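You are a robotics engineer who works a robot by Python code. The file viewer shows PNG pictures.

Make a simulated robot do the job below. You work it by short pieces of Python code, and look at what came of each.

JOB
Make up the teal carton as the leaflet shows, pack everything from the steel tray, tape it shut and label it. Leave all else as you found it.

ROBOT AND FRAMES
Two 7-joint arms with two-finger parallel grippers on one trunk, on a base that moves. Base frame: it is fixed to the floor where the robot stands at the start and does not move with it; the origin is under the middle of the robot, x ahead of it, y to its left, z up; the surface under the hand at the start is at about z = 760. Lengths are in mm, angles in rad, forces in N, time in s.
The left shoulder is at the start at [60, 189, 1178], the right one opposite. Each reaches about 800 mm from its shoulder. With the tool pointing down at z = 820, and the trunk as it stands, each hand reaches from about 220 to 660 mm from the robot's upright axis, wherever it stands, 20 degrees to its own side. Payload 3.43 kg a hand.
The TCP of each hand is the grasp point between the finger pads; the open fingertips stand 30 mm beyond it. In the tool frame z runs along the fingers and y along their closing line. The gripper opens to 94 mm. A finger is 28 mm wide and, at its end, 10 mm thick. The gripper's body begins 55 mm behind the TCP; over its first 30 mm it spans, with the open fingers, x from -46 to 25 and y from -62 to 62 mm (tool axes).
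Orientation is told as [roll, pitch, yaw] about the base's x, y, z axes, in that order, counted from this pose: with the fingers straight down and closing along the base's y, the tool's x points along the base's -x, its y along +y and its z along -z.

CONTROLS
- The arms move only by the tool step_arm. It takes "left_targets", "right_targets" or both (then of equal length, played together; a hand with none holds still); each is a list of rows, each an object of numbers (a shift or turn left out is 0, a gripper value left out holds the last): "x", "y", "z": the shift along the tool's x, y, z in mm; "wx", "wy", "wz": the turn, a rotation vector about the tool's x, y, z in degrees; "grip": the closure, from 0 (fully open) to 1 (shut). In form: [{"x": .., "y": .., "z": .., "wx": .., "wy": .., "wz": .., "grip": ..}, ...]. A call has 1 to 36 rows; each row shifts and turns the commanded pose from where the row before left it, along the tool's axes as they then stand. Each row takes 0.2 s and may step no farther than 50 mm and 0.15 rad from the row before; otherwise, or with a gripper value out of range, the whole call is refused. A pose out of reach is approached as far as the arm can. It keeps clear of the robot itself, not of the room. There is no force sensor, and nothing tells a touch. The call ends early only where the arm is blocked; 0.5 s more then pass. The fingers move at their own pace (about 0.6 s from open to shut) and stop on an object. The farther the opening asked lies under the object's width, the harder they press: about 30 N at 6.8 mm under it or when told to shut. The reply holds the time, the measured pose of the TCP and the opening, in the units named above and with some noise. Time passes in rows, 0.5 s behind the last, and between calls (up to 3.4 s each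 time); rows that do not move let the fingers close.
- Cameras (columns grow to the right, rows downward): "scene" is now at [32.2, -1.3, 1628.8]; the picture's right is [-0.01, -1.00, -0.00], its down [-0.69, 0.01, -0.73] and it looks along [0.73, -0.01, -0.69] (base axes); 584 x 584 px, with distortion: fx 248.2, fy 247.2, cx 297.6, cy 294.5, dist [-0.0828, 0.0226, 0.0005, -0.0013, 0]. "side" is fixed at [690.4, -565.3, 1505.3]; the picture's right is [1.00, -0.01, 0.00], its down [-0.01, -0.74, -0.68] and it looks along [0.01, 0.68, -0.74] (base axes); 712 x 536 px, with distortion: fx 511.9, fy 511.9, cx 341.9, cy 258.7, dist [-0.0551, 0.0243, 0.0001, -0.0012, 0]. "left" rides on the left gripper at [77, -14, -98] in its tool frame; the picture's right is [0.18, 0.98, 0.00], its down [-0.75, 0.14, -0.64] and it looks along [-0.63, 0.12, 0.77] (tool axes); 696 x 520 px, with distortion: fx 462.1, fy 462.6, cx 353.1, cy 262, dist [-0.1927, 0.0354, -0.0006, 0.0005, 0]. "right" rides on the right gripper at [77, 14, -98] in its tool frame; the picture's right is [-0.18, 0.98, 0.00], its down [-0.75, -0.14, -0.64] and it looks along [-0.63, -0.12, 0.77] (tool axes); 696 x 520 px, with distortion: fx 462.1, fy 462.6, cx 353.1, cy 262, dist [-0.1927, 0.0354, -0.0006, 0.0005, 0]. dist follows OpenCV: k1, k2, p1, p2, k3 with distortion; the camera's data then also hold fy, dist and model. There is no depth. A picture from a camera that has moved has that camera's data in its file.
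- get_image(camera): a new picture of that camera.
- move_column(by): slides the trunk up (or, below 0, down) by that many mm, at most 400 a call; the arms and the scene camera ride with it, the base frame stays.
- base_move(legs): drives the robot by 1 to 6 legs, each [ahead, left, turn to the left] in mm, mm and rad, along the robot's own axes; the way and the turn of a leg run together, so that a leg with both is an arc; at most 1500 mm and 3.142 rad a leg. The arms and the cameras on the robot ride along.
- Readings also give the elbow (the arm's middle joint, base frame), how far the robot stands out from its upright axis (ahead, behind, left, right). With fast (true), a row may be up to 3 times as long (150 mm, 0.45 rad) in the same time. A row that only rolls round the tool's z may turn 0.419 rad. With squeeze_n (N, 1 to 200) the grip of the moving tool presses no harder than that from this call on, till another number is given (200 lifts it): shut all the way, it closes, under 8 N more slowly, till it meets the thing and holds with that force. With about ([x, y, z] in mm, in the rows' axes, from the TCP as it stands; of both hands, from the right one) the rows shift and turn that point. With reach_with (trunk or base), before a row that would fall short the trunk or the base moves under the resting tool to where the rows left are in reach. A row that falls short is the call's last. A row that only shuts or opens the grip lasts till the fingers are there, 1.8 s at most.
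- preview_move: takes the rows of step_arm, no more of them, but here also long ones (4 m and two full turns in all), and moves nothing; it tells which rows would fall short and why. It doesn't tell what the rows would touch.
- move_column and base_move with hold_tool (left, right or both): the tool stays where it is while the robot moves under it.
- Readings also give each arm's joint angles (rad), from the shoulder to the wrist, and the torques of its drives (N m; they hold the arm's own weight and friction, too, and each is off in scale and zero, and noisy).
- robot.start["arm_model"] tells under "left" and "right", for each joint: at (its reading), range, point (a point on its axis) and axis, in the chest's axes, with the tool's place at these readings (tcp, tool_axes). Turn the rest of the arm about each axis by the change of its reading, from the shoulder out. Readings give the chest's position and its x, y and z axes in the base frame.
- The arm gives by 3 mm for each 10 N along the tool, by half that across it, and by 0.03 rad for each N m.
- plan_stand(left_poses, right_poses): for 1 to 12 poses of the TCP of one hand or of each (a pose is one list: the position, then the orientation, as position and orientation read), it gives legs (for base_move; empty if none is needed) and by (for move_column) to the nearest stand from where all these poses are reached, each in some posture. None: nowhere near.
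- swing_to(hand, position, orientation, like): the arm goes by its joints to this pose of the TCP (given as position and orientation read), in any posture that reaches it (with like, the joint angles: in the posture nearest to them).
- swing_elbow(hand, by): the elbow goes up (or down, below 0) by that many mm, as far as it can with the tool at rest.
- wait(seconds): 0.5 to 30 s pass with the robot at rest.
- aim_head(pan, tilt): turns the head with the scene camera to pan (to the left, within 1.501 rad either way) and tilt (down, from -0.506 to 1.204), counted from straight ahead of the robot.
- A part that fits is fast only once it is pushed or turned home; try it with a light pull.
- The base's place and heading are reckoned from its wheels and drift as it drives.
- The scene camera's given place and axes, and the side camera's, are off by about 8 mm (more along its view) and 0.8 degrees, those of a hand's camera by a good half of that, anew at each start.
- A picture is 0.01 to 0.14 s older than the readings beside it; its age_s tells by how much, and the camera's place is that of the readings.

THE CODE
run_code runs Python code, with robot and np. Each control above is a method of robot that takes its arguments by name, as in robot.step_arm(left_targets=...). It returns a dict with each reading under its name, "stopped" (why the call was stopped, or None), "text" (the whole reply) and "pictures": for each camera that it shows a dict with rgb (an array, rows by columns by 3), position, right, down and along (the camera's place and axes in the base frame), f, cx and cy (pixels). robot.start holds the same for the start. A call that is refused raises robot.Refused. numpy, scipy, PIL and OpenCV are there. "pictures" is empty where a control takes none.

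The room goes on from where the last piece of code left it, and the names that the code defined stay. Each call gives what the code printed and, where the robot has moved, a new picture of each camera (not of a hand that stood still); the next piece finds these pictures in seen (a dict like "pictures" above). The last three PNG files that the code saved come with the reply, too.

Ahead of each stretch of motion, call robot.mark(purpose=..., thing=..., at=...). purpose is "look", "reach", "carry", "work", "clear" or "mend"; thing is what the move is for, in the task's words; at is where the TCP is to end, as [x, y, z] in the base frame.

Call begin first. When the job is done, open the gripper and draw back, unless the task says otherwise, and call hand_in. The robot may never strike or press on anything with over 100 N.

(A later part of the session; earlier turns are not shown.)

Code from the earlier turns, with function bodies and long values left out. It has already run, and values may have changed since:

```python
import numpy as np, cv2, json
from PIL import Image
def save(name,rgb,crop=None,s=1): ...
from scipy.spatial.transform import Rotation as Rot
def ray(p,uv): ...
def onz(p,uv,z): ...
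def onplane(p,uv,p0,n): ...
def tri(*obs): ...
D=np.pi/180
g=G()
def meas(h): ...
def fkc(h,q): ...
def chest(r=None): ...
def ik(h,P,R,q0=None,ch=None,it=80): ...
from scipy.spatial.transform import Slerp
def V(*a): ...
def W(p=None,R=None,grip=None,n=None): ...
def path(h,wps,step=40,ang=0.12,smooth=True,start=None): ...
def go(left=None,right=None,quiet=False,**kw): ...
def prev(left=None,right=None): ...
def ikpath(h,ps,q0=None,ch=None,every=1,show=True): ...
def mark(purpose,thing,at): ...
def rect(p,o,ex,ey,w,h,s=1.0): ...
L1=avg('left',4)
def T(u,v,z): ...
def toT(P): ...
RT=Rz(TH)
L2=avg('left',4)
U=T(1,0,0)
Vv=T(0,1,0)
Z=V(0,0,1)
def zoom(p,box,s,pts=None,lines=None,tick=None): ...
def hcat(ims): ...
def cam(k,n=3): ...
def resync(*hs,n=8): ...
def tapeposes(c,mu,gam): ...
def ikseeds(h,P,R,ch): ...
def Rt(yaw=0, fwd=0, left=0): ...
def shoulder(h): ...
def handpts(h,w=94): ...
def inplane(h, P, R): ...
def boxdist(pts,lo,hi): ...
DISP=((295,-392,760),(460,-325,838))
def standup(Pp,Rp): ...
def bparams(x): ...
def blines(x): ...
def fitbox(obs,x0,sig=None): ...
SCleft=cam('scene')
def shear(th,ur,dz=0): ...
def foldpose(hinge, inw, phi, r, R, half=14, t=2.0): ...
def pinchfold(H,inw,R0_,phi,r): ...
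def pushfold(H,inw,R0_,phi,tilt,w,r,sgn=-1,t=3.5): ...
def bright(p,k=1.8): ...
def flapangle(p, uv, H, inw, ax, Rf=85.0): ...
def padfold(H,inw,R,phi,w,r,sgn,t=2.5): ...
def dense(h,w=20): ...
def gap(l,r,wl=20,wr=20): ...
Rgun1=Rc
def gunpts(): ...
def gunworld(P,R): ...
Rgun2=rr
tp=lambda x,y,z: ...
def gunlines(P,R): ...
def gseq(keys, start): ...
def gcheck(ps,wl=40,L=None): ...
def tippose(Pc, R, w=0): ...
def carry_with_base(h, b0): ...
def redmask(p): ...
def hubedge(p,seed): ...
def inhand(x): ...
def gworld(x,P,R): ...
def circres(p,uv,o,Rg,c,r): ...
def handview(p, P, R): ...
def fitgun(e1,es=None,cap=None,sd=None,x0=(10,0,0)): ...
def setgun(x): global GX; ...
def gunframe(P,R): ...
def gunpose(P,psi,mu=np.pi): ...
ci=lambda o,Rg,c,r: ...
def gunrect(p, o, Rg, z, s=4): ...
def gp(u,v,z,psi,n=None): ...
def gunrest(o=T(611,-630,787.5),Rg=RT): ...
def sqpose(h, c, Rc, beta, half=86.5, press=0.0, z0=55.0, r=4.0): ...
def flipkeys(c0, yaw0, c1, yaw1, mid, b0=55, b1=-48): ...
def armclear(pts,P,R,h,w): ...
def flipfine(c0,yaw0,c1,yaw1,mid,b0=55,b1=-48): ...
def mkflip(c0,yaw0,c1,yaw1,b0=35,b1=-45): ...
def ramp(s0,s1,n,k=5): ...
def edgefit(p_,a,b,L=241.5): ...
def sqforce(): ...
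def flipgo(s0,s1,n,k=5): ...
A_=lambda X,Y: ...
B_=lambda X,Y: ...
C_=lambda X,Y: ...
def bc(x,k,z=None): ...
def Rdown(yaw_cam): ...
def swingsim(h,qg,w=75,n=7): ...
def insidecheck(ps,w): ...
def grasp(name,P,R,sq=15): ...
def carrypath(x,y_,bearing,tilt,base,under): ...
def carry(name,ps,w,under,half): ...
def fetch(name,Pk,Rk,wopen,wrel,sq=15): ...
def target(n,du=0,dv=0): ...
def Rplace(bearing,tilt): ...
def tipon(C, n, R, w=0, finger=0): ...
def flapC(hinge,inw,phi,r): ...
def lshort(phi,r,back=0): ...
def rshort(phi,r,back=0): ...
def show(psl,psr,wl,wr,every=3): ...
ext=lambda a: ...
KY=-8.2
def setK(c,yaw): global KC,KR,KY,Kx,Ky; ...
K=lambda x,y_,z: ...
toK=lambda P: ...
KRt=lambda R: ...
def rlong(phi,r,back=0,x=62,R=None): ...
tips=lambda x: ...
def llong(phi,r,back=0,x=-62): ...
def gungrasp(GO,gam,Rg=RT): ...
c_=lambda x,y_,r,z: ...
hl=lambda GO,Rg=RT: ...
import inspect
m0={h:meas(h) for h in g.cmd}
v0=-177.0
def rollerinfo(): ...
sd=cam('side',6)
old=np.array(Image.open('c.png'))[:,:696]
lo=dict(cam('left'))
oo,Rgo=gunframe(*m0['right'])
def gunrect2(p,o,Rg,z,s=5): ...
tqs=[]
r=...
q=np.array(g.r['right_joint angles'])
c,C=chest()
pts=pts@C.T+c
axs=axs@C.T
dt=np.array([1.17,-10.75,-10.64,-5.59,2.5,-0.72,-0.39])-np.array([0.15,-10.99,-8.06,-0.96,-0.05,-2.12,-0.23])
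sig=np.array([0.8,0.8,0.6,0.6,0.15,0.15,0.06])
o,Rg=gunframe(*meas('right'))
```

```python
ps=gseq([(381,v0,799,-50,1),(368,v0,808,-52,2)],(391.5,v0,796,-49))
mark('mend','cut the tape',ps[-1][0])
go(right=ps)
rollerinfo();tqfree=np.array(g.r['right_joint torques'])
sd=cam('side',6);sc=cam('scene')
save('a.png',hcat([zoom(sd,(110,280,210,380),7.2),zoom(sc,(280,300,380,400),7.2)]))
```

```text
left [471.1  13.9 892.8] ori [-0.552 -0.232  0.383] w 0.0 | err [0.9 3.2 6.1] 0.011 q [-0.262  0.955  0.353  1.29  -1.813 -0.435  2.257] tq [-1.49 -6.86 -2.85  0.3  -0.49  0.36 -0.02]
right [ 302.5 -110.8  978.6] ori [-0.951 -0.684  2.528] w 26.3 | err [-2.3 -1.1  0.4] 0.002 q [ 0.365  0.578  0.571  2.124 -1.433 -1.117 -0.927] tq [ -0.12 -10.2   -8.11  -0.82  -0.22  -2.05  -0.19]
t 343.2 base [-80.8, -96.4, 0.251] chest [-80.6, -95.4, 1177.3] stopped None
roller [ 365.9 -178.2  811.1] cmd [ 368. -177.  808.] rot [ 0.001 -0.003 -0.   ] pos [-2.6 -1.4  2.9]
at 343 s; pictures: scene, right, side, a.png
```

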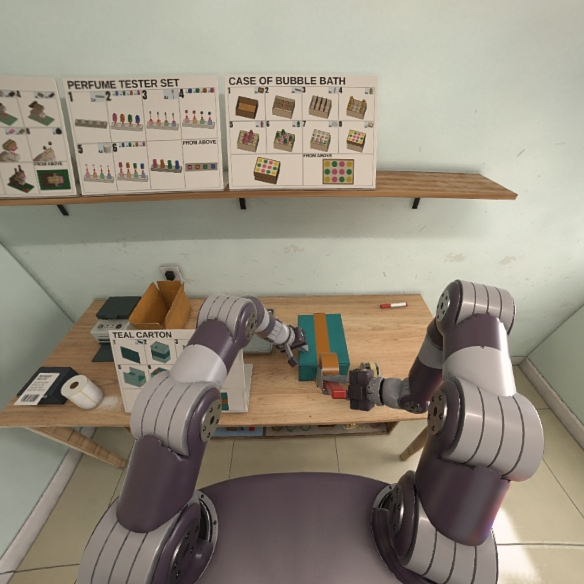

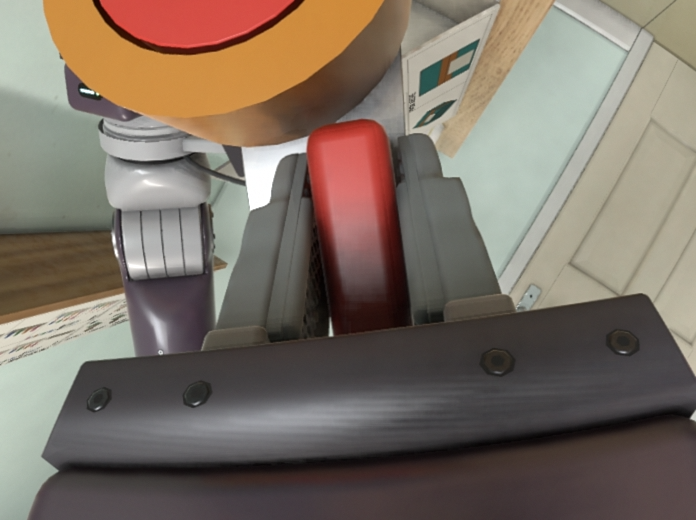

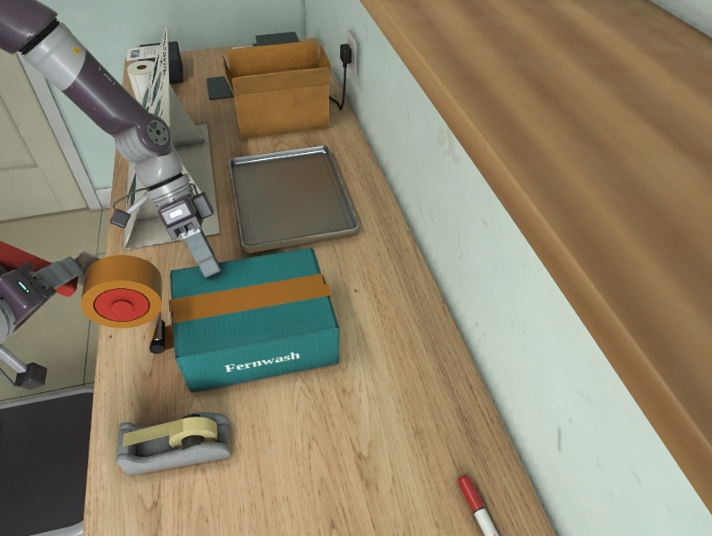

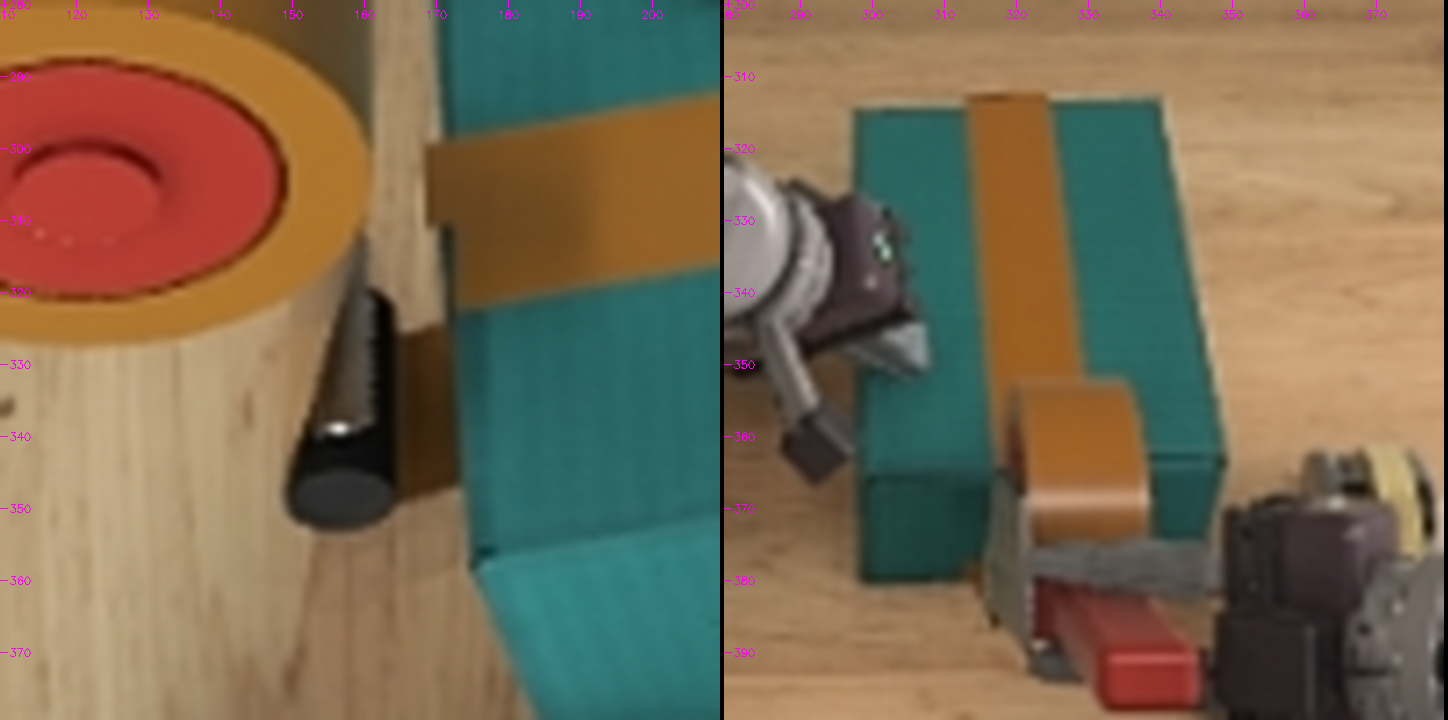

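```python
ps=gseq([(383,v0,813,-51,2),(390,v0,812,-50,2),(390,v0,809,-50,1)],(368,v0,808,-52))
mark('mend','cut the tape',ps[-1][0])
go(right=ps)
rollerinfo()
def contactfit(tqfree):
    q=np.array(g.r['right_joint angles']);c,C=chest();p,Rm,pts,axs=fkc('right',q);pts=pts@C.T+c;axs=axs@C.T
    dt=np.array(g.r['right_joint torques'])-tqfree;o,Rg=gunframe(*meas('right'))
    for dv in(28,0):
      for hh in(0,13,26,40,53,65):
        x=o+U*15+Z*hh+Vv*dv;J=np.cross(axs,(x-pts)/1000)@RT
        f,res,_,_=np.linalg.lstsq(J/sig[:,None],-dt/sig,rcond=None);print(dv,hh,f.round(1),res.round(1))
contactfit(tqfree)
sd=cam('side',6);sc=cam('scene')
save('a.png',hcat([zoom(sd,(110,280,210,380),7.2),zoom(sc,(280,300,380,400),7.2)]))
```

```text
left [471.   13.9 892.9] ori [-0.552 -0.232  0.383] w 0.0 | err [0.8 3.2 6.2] 0.011 q [-0.262  0.955  0.353  1.29  -1.813 -0.433  2.257] tq [-1.67 -6.64 -2.77  0.19 -0.46  0.19 -0.02]
right [ 329.3 -103.3  981.4] ori [-0.91  -0.713  2.508] w 26.3 | err [-2.7 -0.3 -1.1] 0.008 q [ 0.321  0.607  0.503  2.058 -1.468 -1.089 -0.766] tq [  0.32 -11.82  -9.74  -2.66   0.61  -2.23  -0.46]
t 344.5 base [-81.0, -96.5, 0.251] chest [-80.9, -95.4, 1177.3] stopped None
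roller [ 385.2 -175.5  807.9] cmd [ 390. -177.  809.] rot [-0.     0.007  0.007] pos [-3.6  0.8 -0.5]
28 0 [-2.4  1.2 -0.4] [3.9]
28 13 [-2.7  1.1 -0.3] [2.8]
28 26 [-2.9  1.  -0.1] [1.8]
28 40 [-3.2  0.9 -0.1] [1.]
28 53 [-3.5  0.8 -0. ] [0.6]
28 65 [-3.7  0.7 -0. ] [0.5]
0 0 [-2.2  1.4 -0.5] [6.5]
0 13 [-2.4  1.3 -0.3] [5.1]
0 26 [-2.7  1.2 -0.2] [3.8]
0 40 [-3.1  1.1 -0.1] [2.6]
0 53 [-3.3  1.1 -0. ] [1.6]
0 65 [-3.6  1.  -0. ] [0.9]
at 345 s; pictures: scene, right, side, a.png
```

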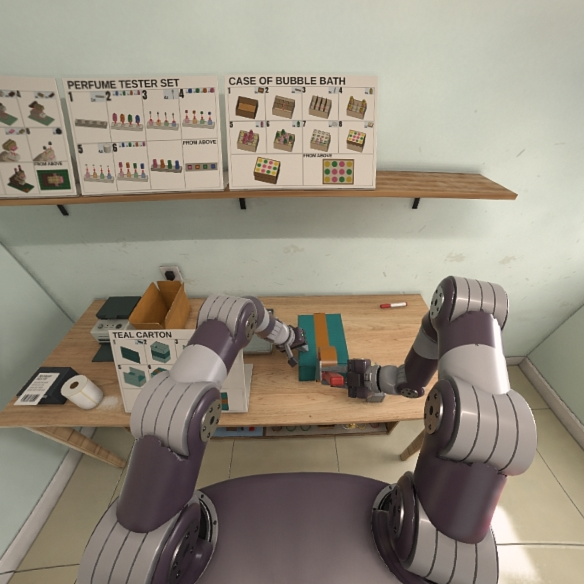

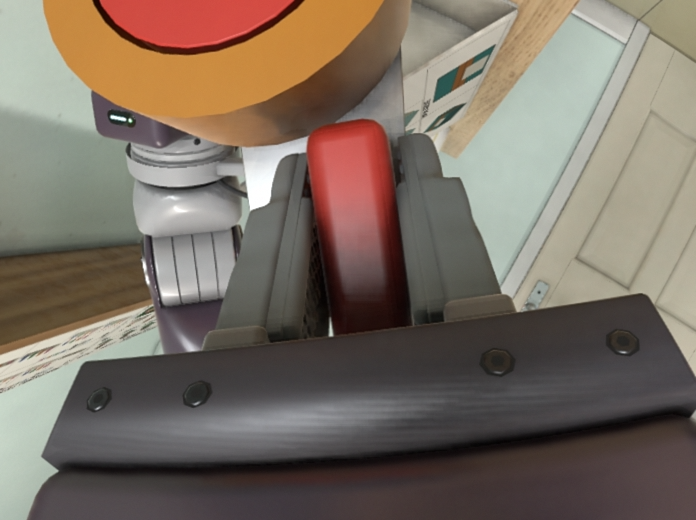

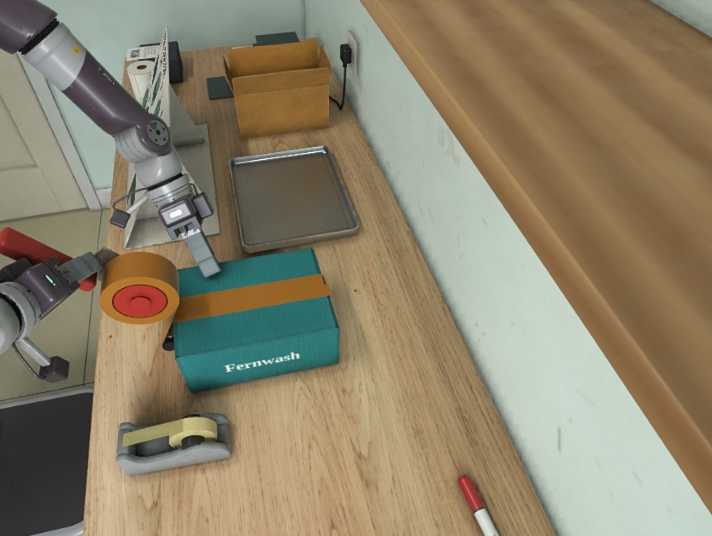

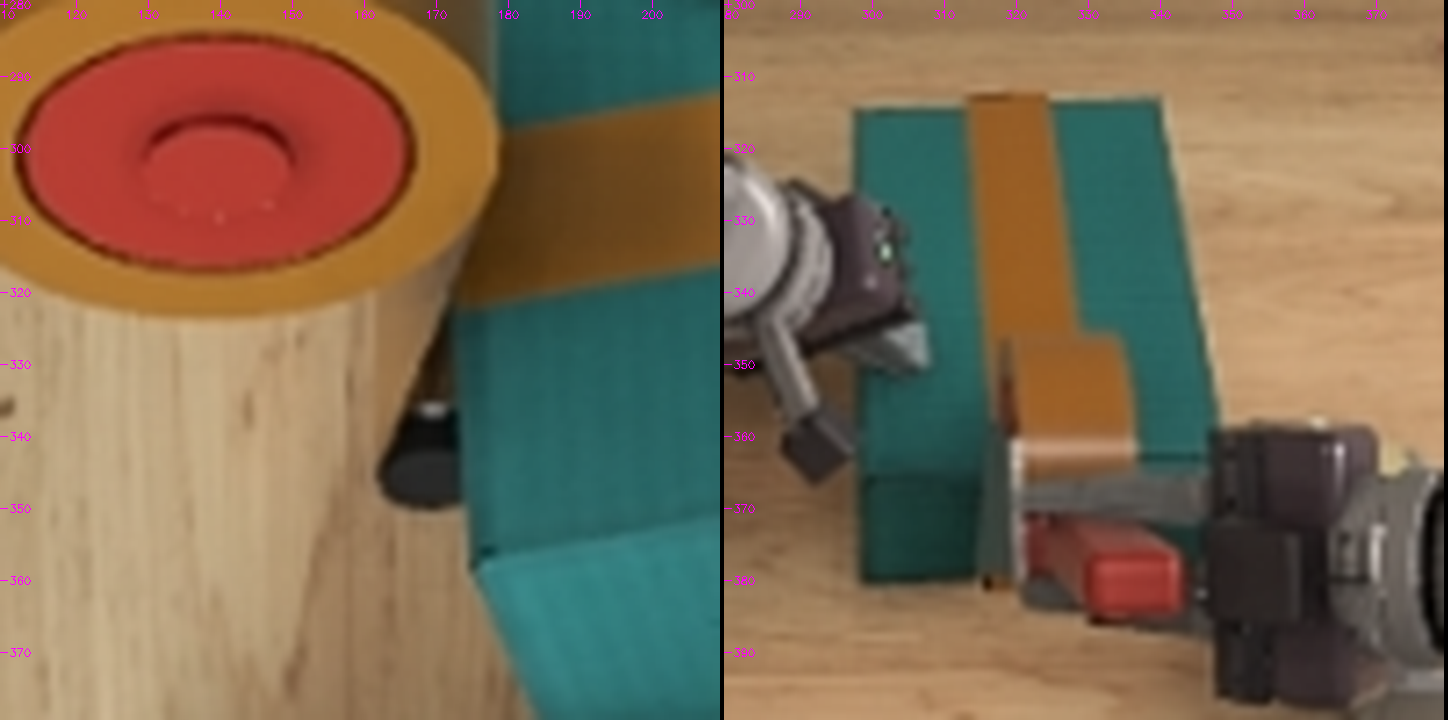

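```python
def gpm(u,v,z,psi,dmu):
    P,R=gunpose(T(u,v,z),psi*D,np.pi+(KY+dmu)*D);return (P,R,None)
a=gpm(390,v0,809,-50,3.5);o,Rg=gunframe(a[0],a[1]);print('roller axis (to the right end)',RT.T@Rg[:,2])
ps=[gpm(390.5,v0,809,-54,2),gpm(393,v0,808,-57,3.5),gpm(393,v0,803,-57,3.5),gpm(393,v0,799,-55,3.5),gpm(392.5,v0,798,-53,3.5),gpm(391.5,v0,797,-51.5,3.5)]
if (RT.T@Rg[:,2])[0]>0:
    mark('mend','cut the tape',ps[-1][0])
    go(right=ps);rollerinfo();contactfit(tqfree)
    sd=cam('side',6);sc=cam('scene')
    save('a.png',hcat([zoom(sd,(110,280,210,380),7.2),zoom(sc,(280,300,380,400),7.2)]))
```

```text
roller axis (to the right end) [ 0.049 -0.999  0.   ]
left [470.9  13.8 893.1] ori [-0.551 -0.239  0.383] w 0.0 | err [0.7 3.1 6.4] 0.014 q [-0.262  0.956  0.354  1.285 -1.806 -0.431  2.251] tq [-2.02 -6.87 -2.54  0.71 -0.49 -0.12  0.  ]
right [ 324.3 -110.9  969.8] ori [-0.932 -0.699  2.581] w 26.3 | err [-6.6 -1.6  1.8] 0.011 q [ 0.351  0.656  0.51   2.009 -1.538 -1.096 -0.801] tq [  0.62 -12.29 -10.98  -4.61   2.24  -1.12  -0.53]
t 346.3 base [-81.0, -96.5, 0.251] chest [-81.7, -95.5, 1178.6] stopped None
roller [ 382.9 -176.4  800.2] cmd [ 391.5 -177.   797. ] rot [-0.001  0.009  0.002] pos [-7.   0.5  4. ]
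28 0 [-7.5  2.5  5.4] [26.]
28 13 [-8.2  2.1  5.8] [18.]
28 26 [-9.   1.8  6. ] [11.3]
28 40 [-9.8  1.5  6.2] [6.1]
28 53 [-10.4   1.1   6.2] [3.8]
28 65 [-11.    0.8   6.1] [4.4]
0 0 [-7.2  3.3  5.4] [35.8]
0 13 [-7.9  3.   5.8] [26.9]
0 26 [-8.7  2.8  6.1] [18.9]
0 40 [-9.6  2.5  6.3] [11.7]
0 53 [-10.4   2.2   6.4] [7.1]
0 65 [-11.    1.9   6.3] [5.]
at 346 s; pictures: scene, right, side, a.png
```

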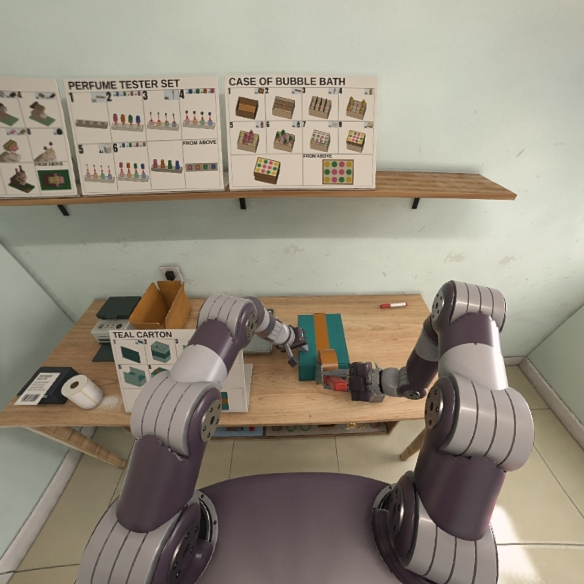

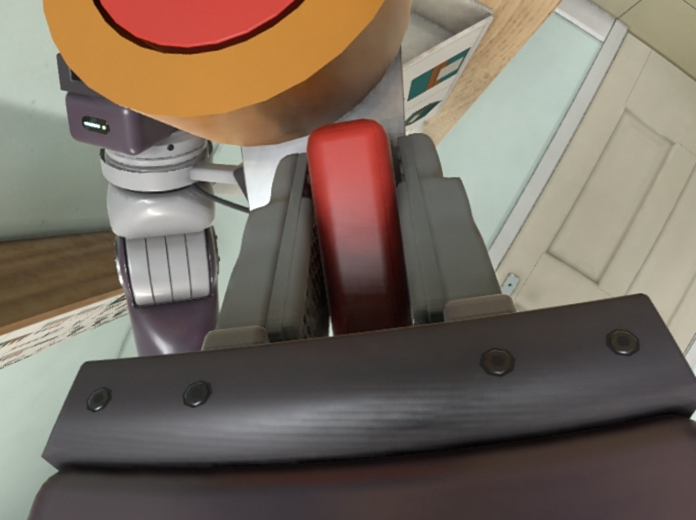

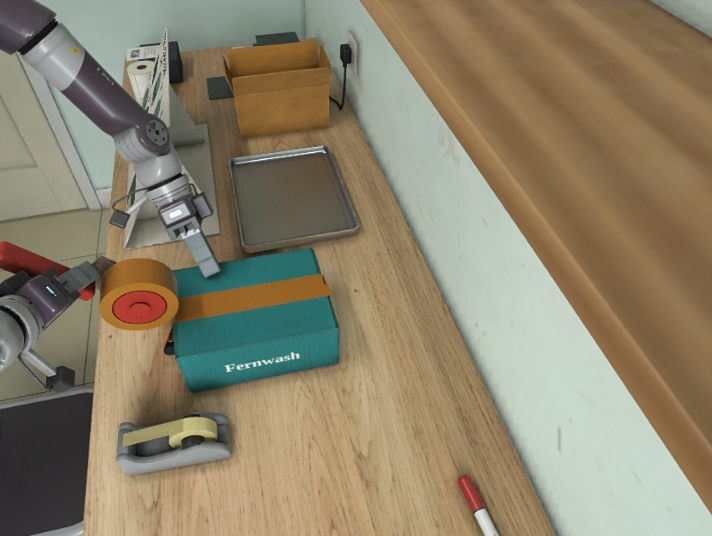

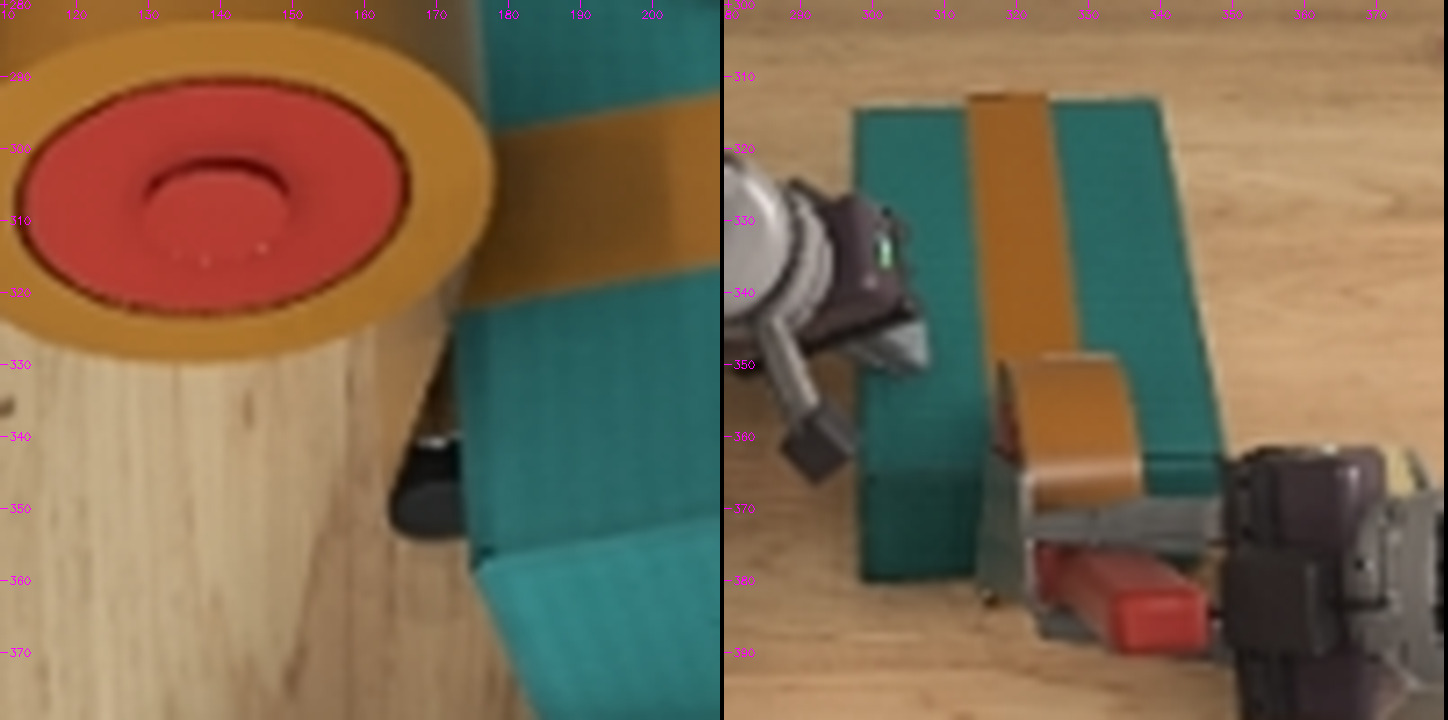

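```python
ps=[gpm(383,v0,799,-51,3.5),gpm(374,v0,802,-50,3.5),gpm(366,v0,805,-50,3.5)]
mark('mend','cut the tape',ps[-1][0])
go(right=ps)
rollerinfo()
sd=cam('side',6);sc=cam('scene')
save('a.png',hcat([zoom(sd,(110,280,210,380),7.2),zoom(sc,(280,300,380,400),7.2)]))
```

```text
left [471.1  13.8 892.9] ori [-0.55  -0.234  0.381] w 0.0 | err [0.9 3.1 6.2] 0.01 q [-0.262  0.956  0.353  1.29  -1.813 -0.435  2.257] tq [-1.49 -7.01 -2.79 -0.24 -0.47  0.38 -0.08]
right [ 310.5 -116.7  977.5] ori [-0.922 -0.7    2.569] w 26.3 | err [ 0.  -2.5 -1. ] 0.01 q [ 0.377  0.604  0.531  2.073 -1.545 -1.091 -0.833] tq [ -0.31 -10.61  -8.31  -1.03  -0.08  -2.18  -0.19]
t 347.1 base [-80.8, -96.5, 0.251] chest [-79.4, -94.9, 1177.8] stopped None
roller [ 366.2 -177.6  805.9] cmd [ 366. -177.  805.] rot [-0.003 -0.009 -0.003] pos [-1.4  0.2  0.1]
at 347 s; pictures: scene, right, side, a.png
```

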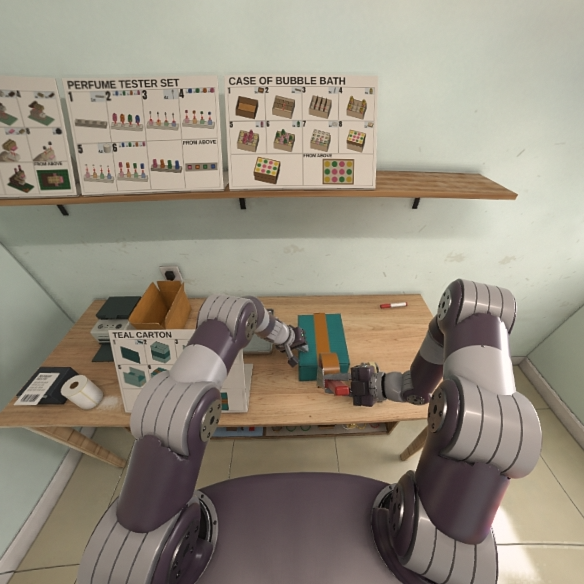

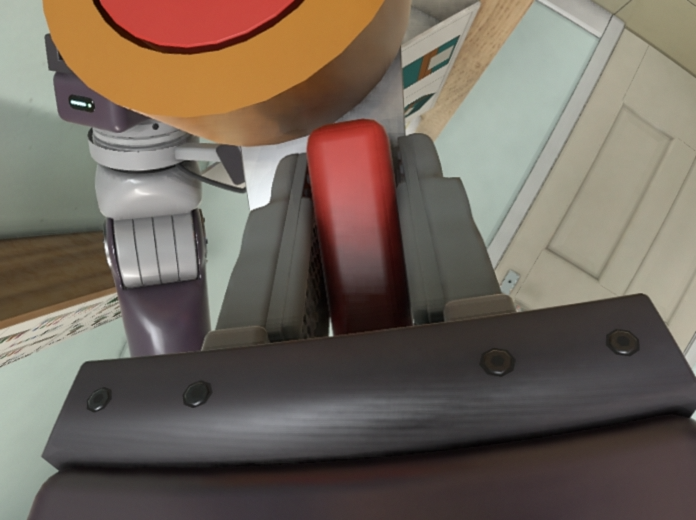

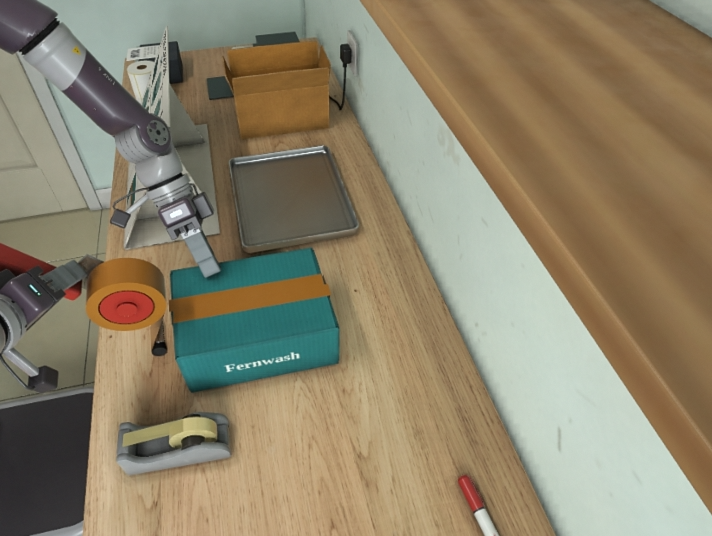

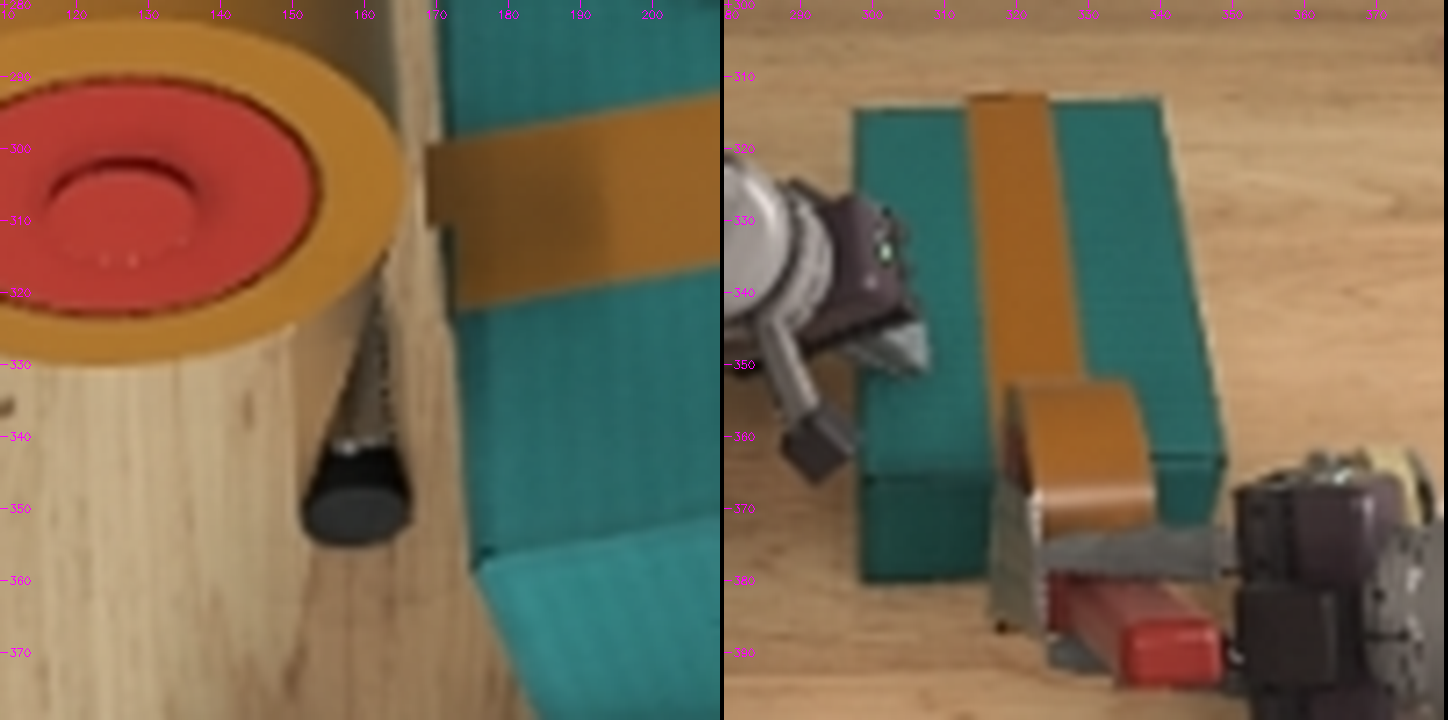

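```python
resync('right')
Pd,Rd=gunrest(T(610,-626,787.5));print(toT(Pd))
p0,Rr0=g.cmd['right'];S=Slerp([0,1],Rot.from_matrix([Rr0,Rd]))
psd=path('right',[W(p0+T(-12,-25,60),S(0.04).as_matrix(),n=3),W(T(320,-420,1050),S(0.45).as_matrix(),n=6),W(Pd+Z*45,Rd,n=9),W(Pd+Z*8,Rd,n=2),W(Pd-Z*0.5,Rd,n=2)])
out=ikpath('right',psd,every=4)
rows=[]
for x in psd:
    G=gunworld(x[0],x[1]);H=x[0]+dense('right',26)@x[1].T
    rows.append((round(boxdist(G,(396,-268,760),(642,-88,867))),round(boxdist(np.vstack([G,H]),*DISP)),round(G[:,2].min())))
print(rows);prev(right=psd)
if min(r[0] for r in rows)>12 and min(r[1] for r in rows)>20:
    mark('carry','tape gun',Pd)
    go(right=psd[:9])
    sc=cam('scene',8)
    save('a.png',zoom(sc,(285,300,360,390),10))
    im=rect(sc,K(-120,100,880),-Ky,-Z,200,140,5);save('b.png',im)
```

```text
[ 427.348 -552.774  792.091]
0 [ 305. -119. 1005.] [ 0.385  0.506  0.498  2.148 -1.58  -1.074 -0.784] 0.0 0.0 elbow [ 251. -294. 1373.]
4 [ 324. -194. 1045.] [ 0.56   0.354  0.344  2.175 -1.924 -0.951 -0.658] 0.0 0.0 elbow [ 199. -319. 1426.]
8 [ 412. -330. 1050.] [ 0.719  0.492  0.186  1.852 -2.306 -0.864 -0.63 ] 0.0 0.0 elbow [ 204. -354. 1420.]
12 [ 490. -394.  981.] [ 0.7    0.713  0.216  1.604 -2.269 -0.565 -0.933] 0.0 0.0 elbow [ 251. -373. 1365.]
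16 [ 546. -431.  860.] [ 0.663  0.904  0.61   1.109 -1.624 -0.271 -1.82 ] 0.0 0.0 elbow [ 286. -377. 1251.]
20 [ 549. -433.  794.] [ 0.652  1.021  0.875  0.72  -1.367 -0.242 -2.129] 0.1 0.0 elbow [ 277. -370. 1178.]
21 [ 549. -433.  792.] [ 0.652  1.031  0.874  0.712 -1.365 -0.242 -2.131] 0.0 0.0 elbow [ 277. -370. 1175.]
[(19, 114, 820), (23, 103, 843), (25, 90, 854), (20, 60, 860), (11, 43, 866), (56, 36, 874), (109, 45, 883), (154, 69, 892), (180, 103, 903), (194, 129, 908), (199, 144, 904), (198, 146, 894), (197, 134, 880), (198, 115, 863), (203, 101, 845), (212, 99, 828), (219, 105, 815), (221, 101, 806), (221, 98, 784), (221, 96, 768), (221, 95, 763), (221, 95, 760)]
22 rows: every row is in reach
at 347 s; pictures: scene, side
```

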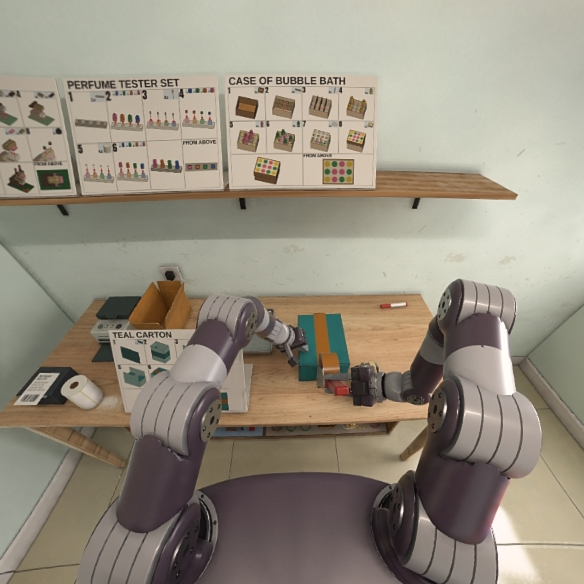

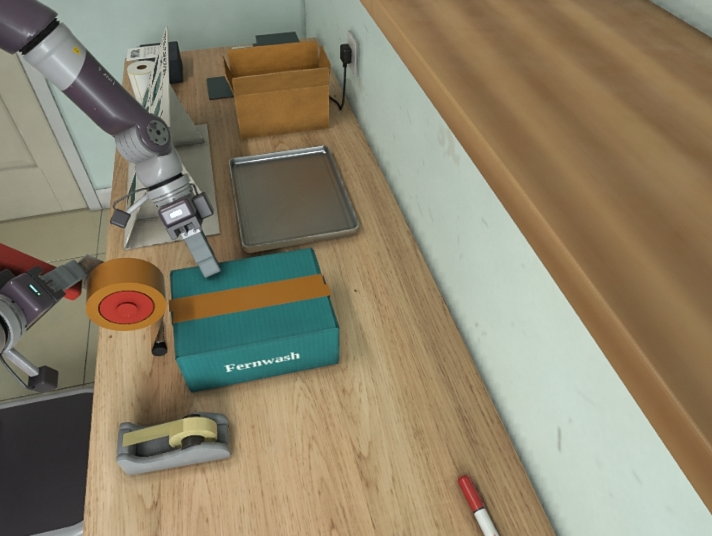

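```python
psd=path('right',[W(p0+T(-16,-25,80),S(0.03).as_matrix(),n=3),W(T(315,-420,1070),S(0.42).as_matrix(),n=6),W(Pd+Z*45,Rd,n=9),W(Pd+Z*8,Rd,n=2),W(Pd+Z*0.5,Rd,n=2)])
rows=[]
for x in psd:
    G=gunworld(x[0],x[1]);H=x[0]+dense('right',26)@x[1].T
    rows.append((round(boxdist(G,(396,-268,760),(642,-88,867))),round(boxdist(np.vstack([G,H]),*DISP)),round(G[:,2].min())))
print(rows);prev(right=psd)
if min(r[0] for r in rows)>15 and min(r[1] for r in rows)>20:
    mark('carry','tape gun',Pd)
    go(right=psd[:9])
    sc=cam('scene',8)
    save('a.png',zoom(sc,(285,300,360,390),10))
    im=rect(sc,K(-120,100,880),-Ky,-Z,200,140,5);save('b.png',im)
```

```text
[(22, 115, 829), (28, 107, 859), (35, 98, 874), (33, 73, 879), (28, 61, 885), (60, 54, 892), (114, 62, 900), (159, 81, 909), (192, 111, 918), (206, 136, 923), (211, 153, 918), (208, 156, 906), (203, 145, 889), (201, 122, 869), (204, 105, 849), (212, 100, 830), (219, 105, 815), (221, 101, 806), (221, 97, 783), (221, 96, 768), (221, 95, 763), (221, 95, 761)]
22 rows: every row is in reach
left [471.1  13.7 892.9] ori [-0.551 -0.233  0.383] w 0.0 | err [0.9 3.  6.2] 0.01 q [-0.262  0.955  0.353  1.29  -1.815 -0.433  2.258] tq [-2.47 -6.09 -2.64  0.11 -0.36  0.27 -0.08]
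right [ 407.9 -329.5 1067.7] ori [-0.62  -0.098  2.666] w 26.3 | err [ 0.4  1.6 -2.3] 0.008 q [ 0.737  0.459  0.185  1.84  -2.339 -0.942 -0.559] tq [  0.27 -12.53 -10.38  -4.38   1.07  -0.81  -0.22]
t 349.4 base [-80.9, -96.5, 0.251] chest [-79.8, -96.7, 1178.8] stopped None
at 349 s; pictures: scene, right, side, a.png, b.png
```

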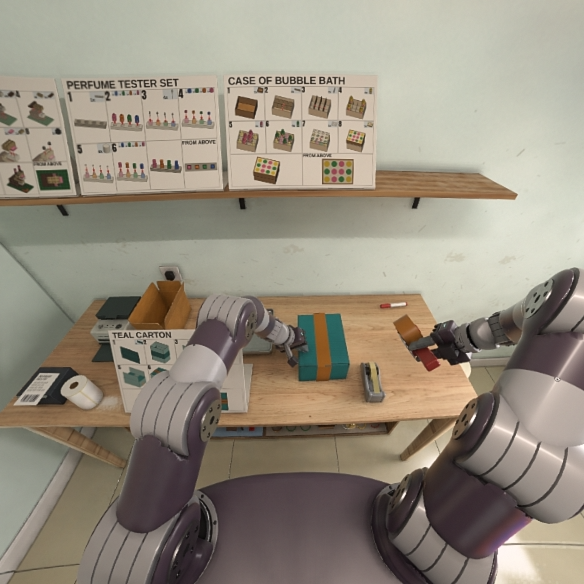

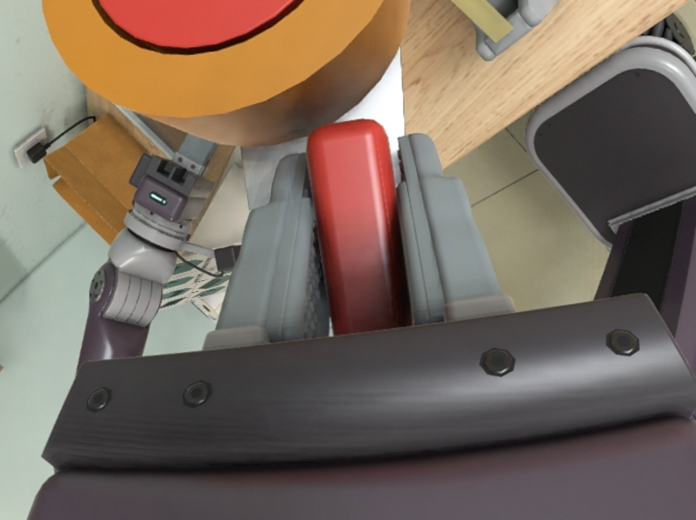

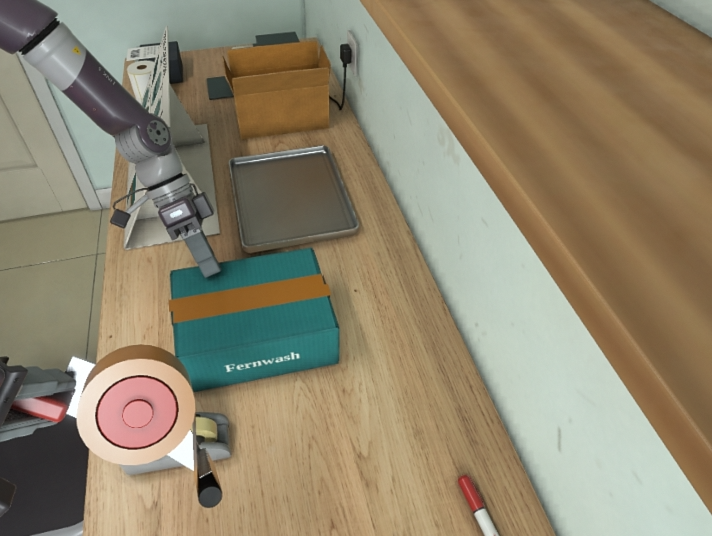

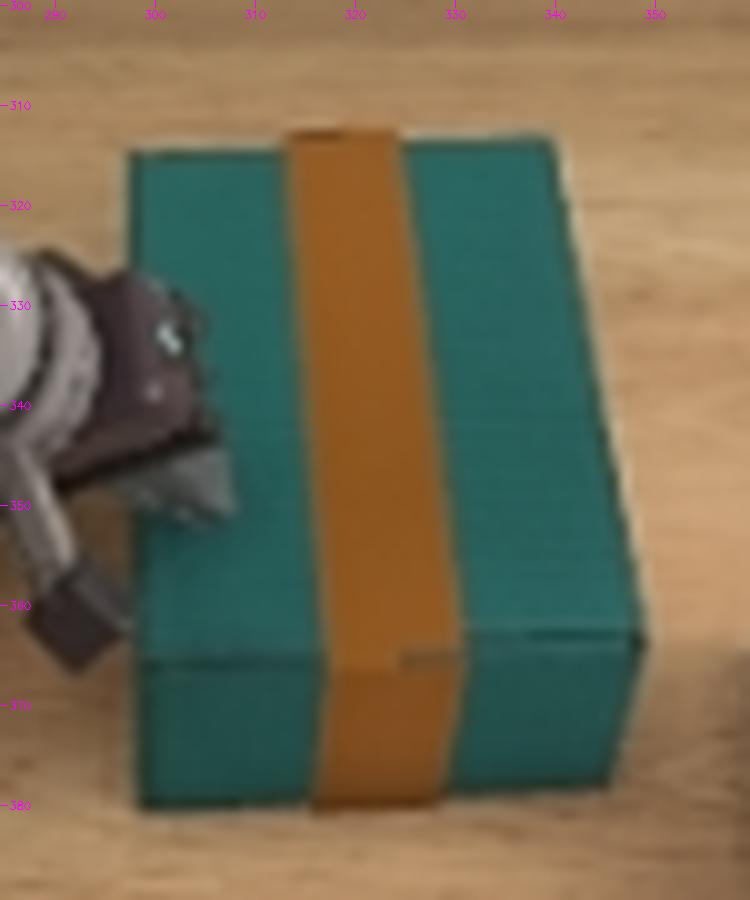

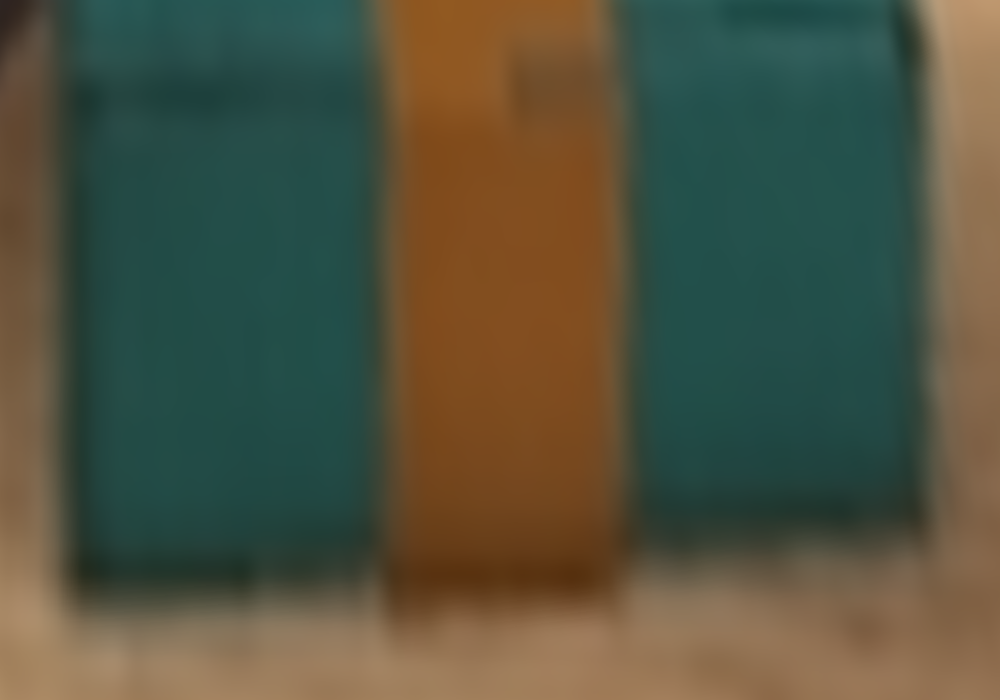

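```python
sd=cam('side',8);sc=cam('scene',8)
save('a.png',hcat([zoom(sc,(0,345,130,435),7),zoom(sd,(110,25,200,115),7)]))
save('b.png',SCleft['rgb'],s=1.8)
print(toT(SCleft['position']),toT(L1['position']),toT(L2['position']))
save('c.png',hcat([L1['rgb'],L2['rgb']]))
```

```text
[ 134.783  -72.519 1607.803] [ 136.169  455.164 1155.9  ] [  72.208  246.754 1156.4  ]
at 349 s; pictures: a.png, b.png, c.png
```

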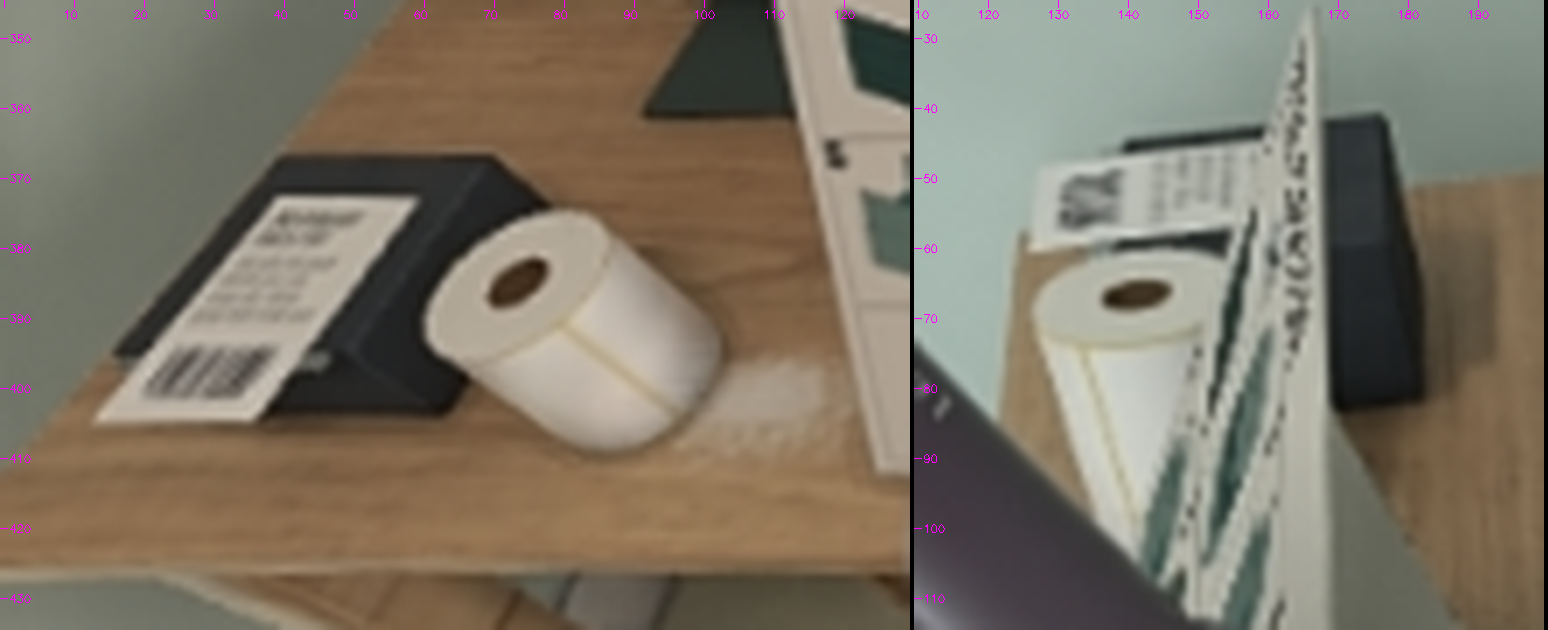

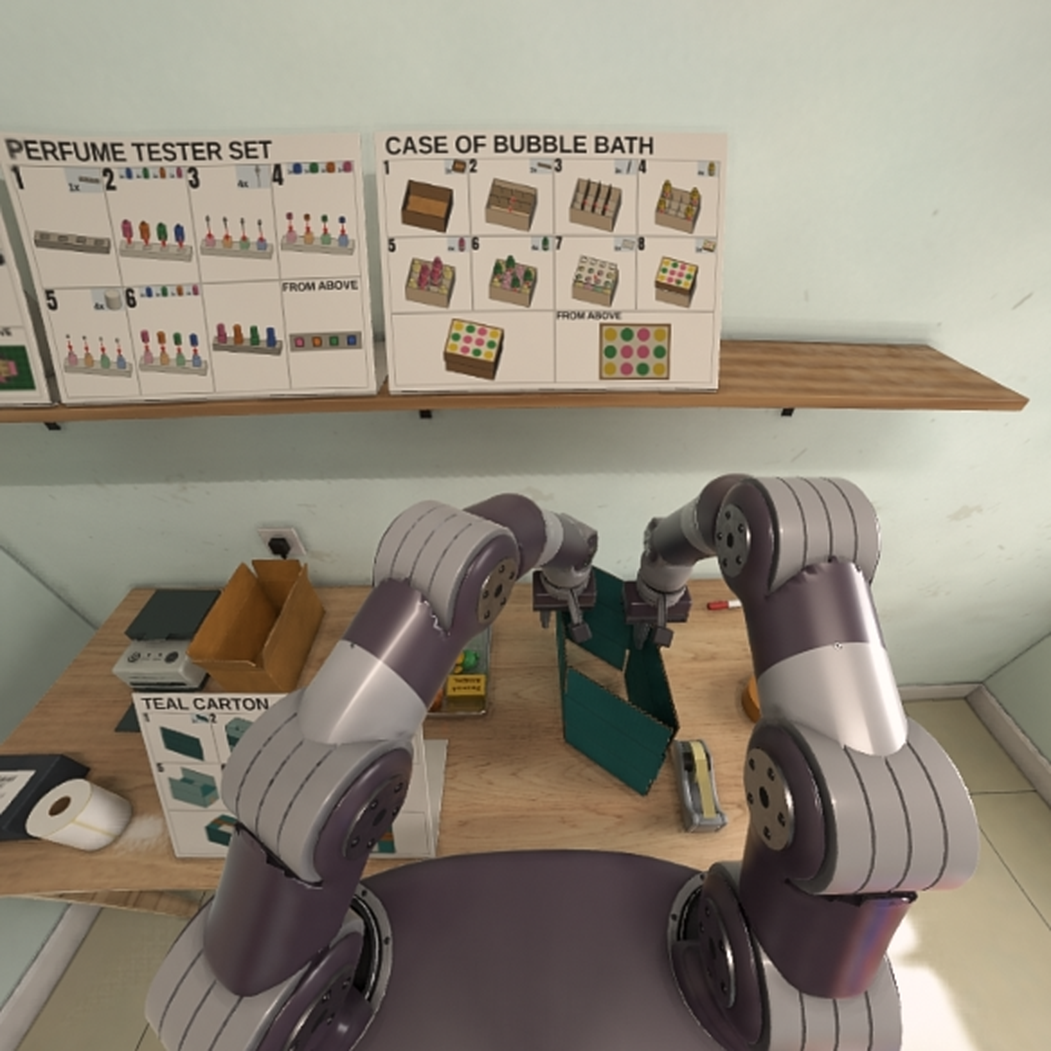

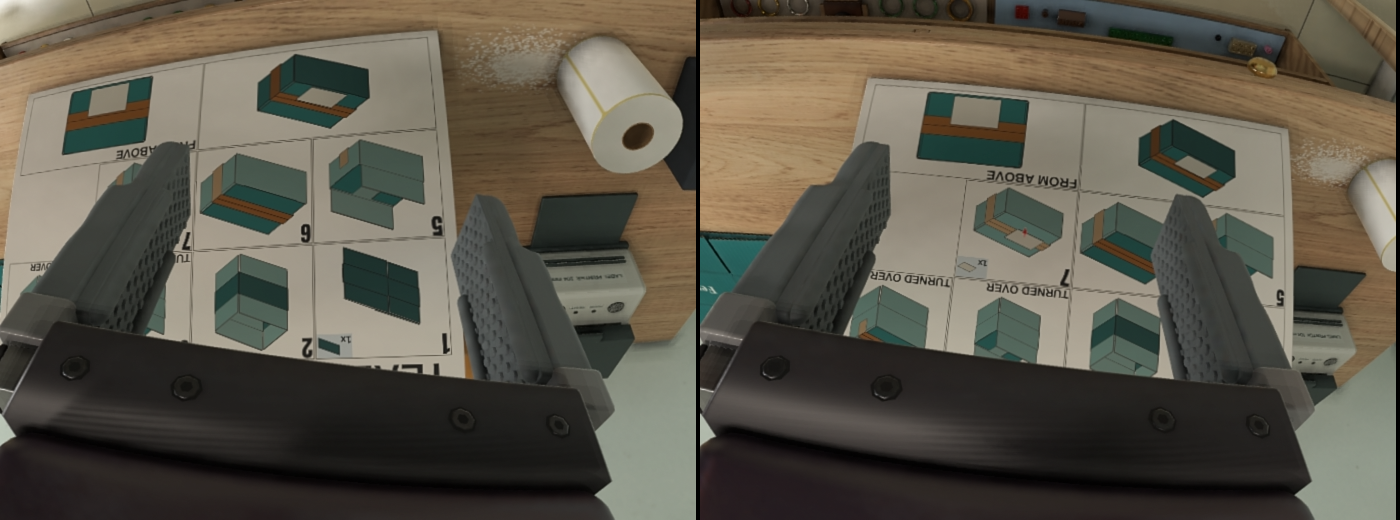

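```python
nl=tri((sc,(13.3,404.7)),(sd,(127.6,48.3))) if False else None
def tri2(a,ua,b,ub):
    o1,d1=ray(a,ua);o2,d2=ray(b,ub);A=np.array([d1,-d2]).T;t=np.linalg.lstsq(A,o2-o1,rcond=None)[0]
    p1=o1+d1*t[0];p2=o2+d2*t[1];return toT((p1+p2)/2).round(1),round(np.linalg.norm(p1-p2),1)
print('label near left',tri2(sc,(13.3,404.7),sd,(127.6,48.3)))
print('label near right',tri2(sc,(36.5,404.7),sd,(125.8,60.2)))
print('holder top far right',tri2(sc,(69.8,366.8),sd,(178.8,58.8)))
print('holder top far left',tri2(sc,(39.5,366.8),sd,(176.3,41)))
print('holder top near left',tri2(sc,(15.5,395),sd,(139.5,45)))
print('holder bottom near right',toT(onz(sc,(63.5,403.5),760)),'far right',toT(onz(sd,(182,81.5),760)))
for z in(850,865,880):
    print(z,[toT(onz(sc,uv,z)).round()[:2] for uv in[(38.8,372.5),(59.5,372.8),(13.3,404.7),(36.5,404.7),(15.5,395),(49.5,395),(69.8,366.8)]])
print('roll top',tri2(sc,(73.5,385),sd,(141,66.5)))
im=rect(L2,T(0,0,0),U,Vv,1,1,1)
save('a.png',zoom(L2,(200,80,350,180),9))
```

```text
label near left (array([280.4, 858.5, 821.6]), np.float64(7.0))
label near right (array([279.1, 778.9, 823.2]), np.float64(6.9))
holder top far right (array([425. , 767.7, 815.3]), np.float64(5.9))
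holder top far left (array([421.6, 881.8, 818.8]), np.float64(4.0))
holder top near left (array([313.5, 881.8, 818.5]), np.float64(4.5))
holder bottom near right [307.274 747.583 760.   ] far right [422.866 744.579 760.   ]
850 [array([378., 826.]), array([377., 749.]), array([265., 820.]), array([265., 746.]), array([297., 841.]), array([297., 727.]), array([401., 727.])]
865 [array([370., 808.]), array([369., 733.]), array([259., 803.]), array([258., 729.]), array([290., 823.]), array([290., 711.]), array([392., 712.])]
880 [array([361., 791.]), array([360., 717.]), array([253., 785.]), array([252., 713.]), array([283., 804.]), array([283., 695.]), array([383., 696.])]
roll top (array([332.2, 666.9, 853.8]), np.float64(4.7))
at 349 s; pictures: a.png
```

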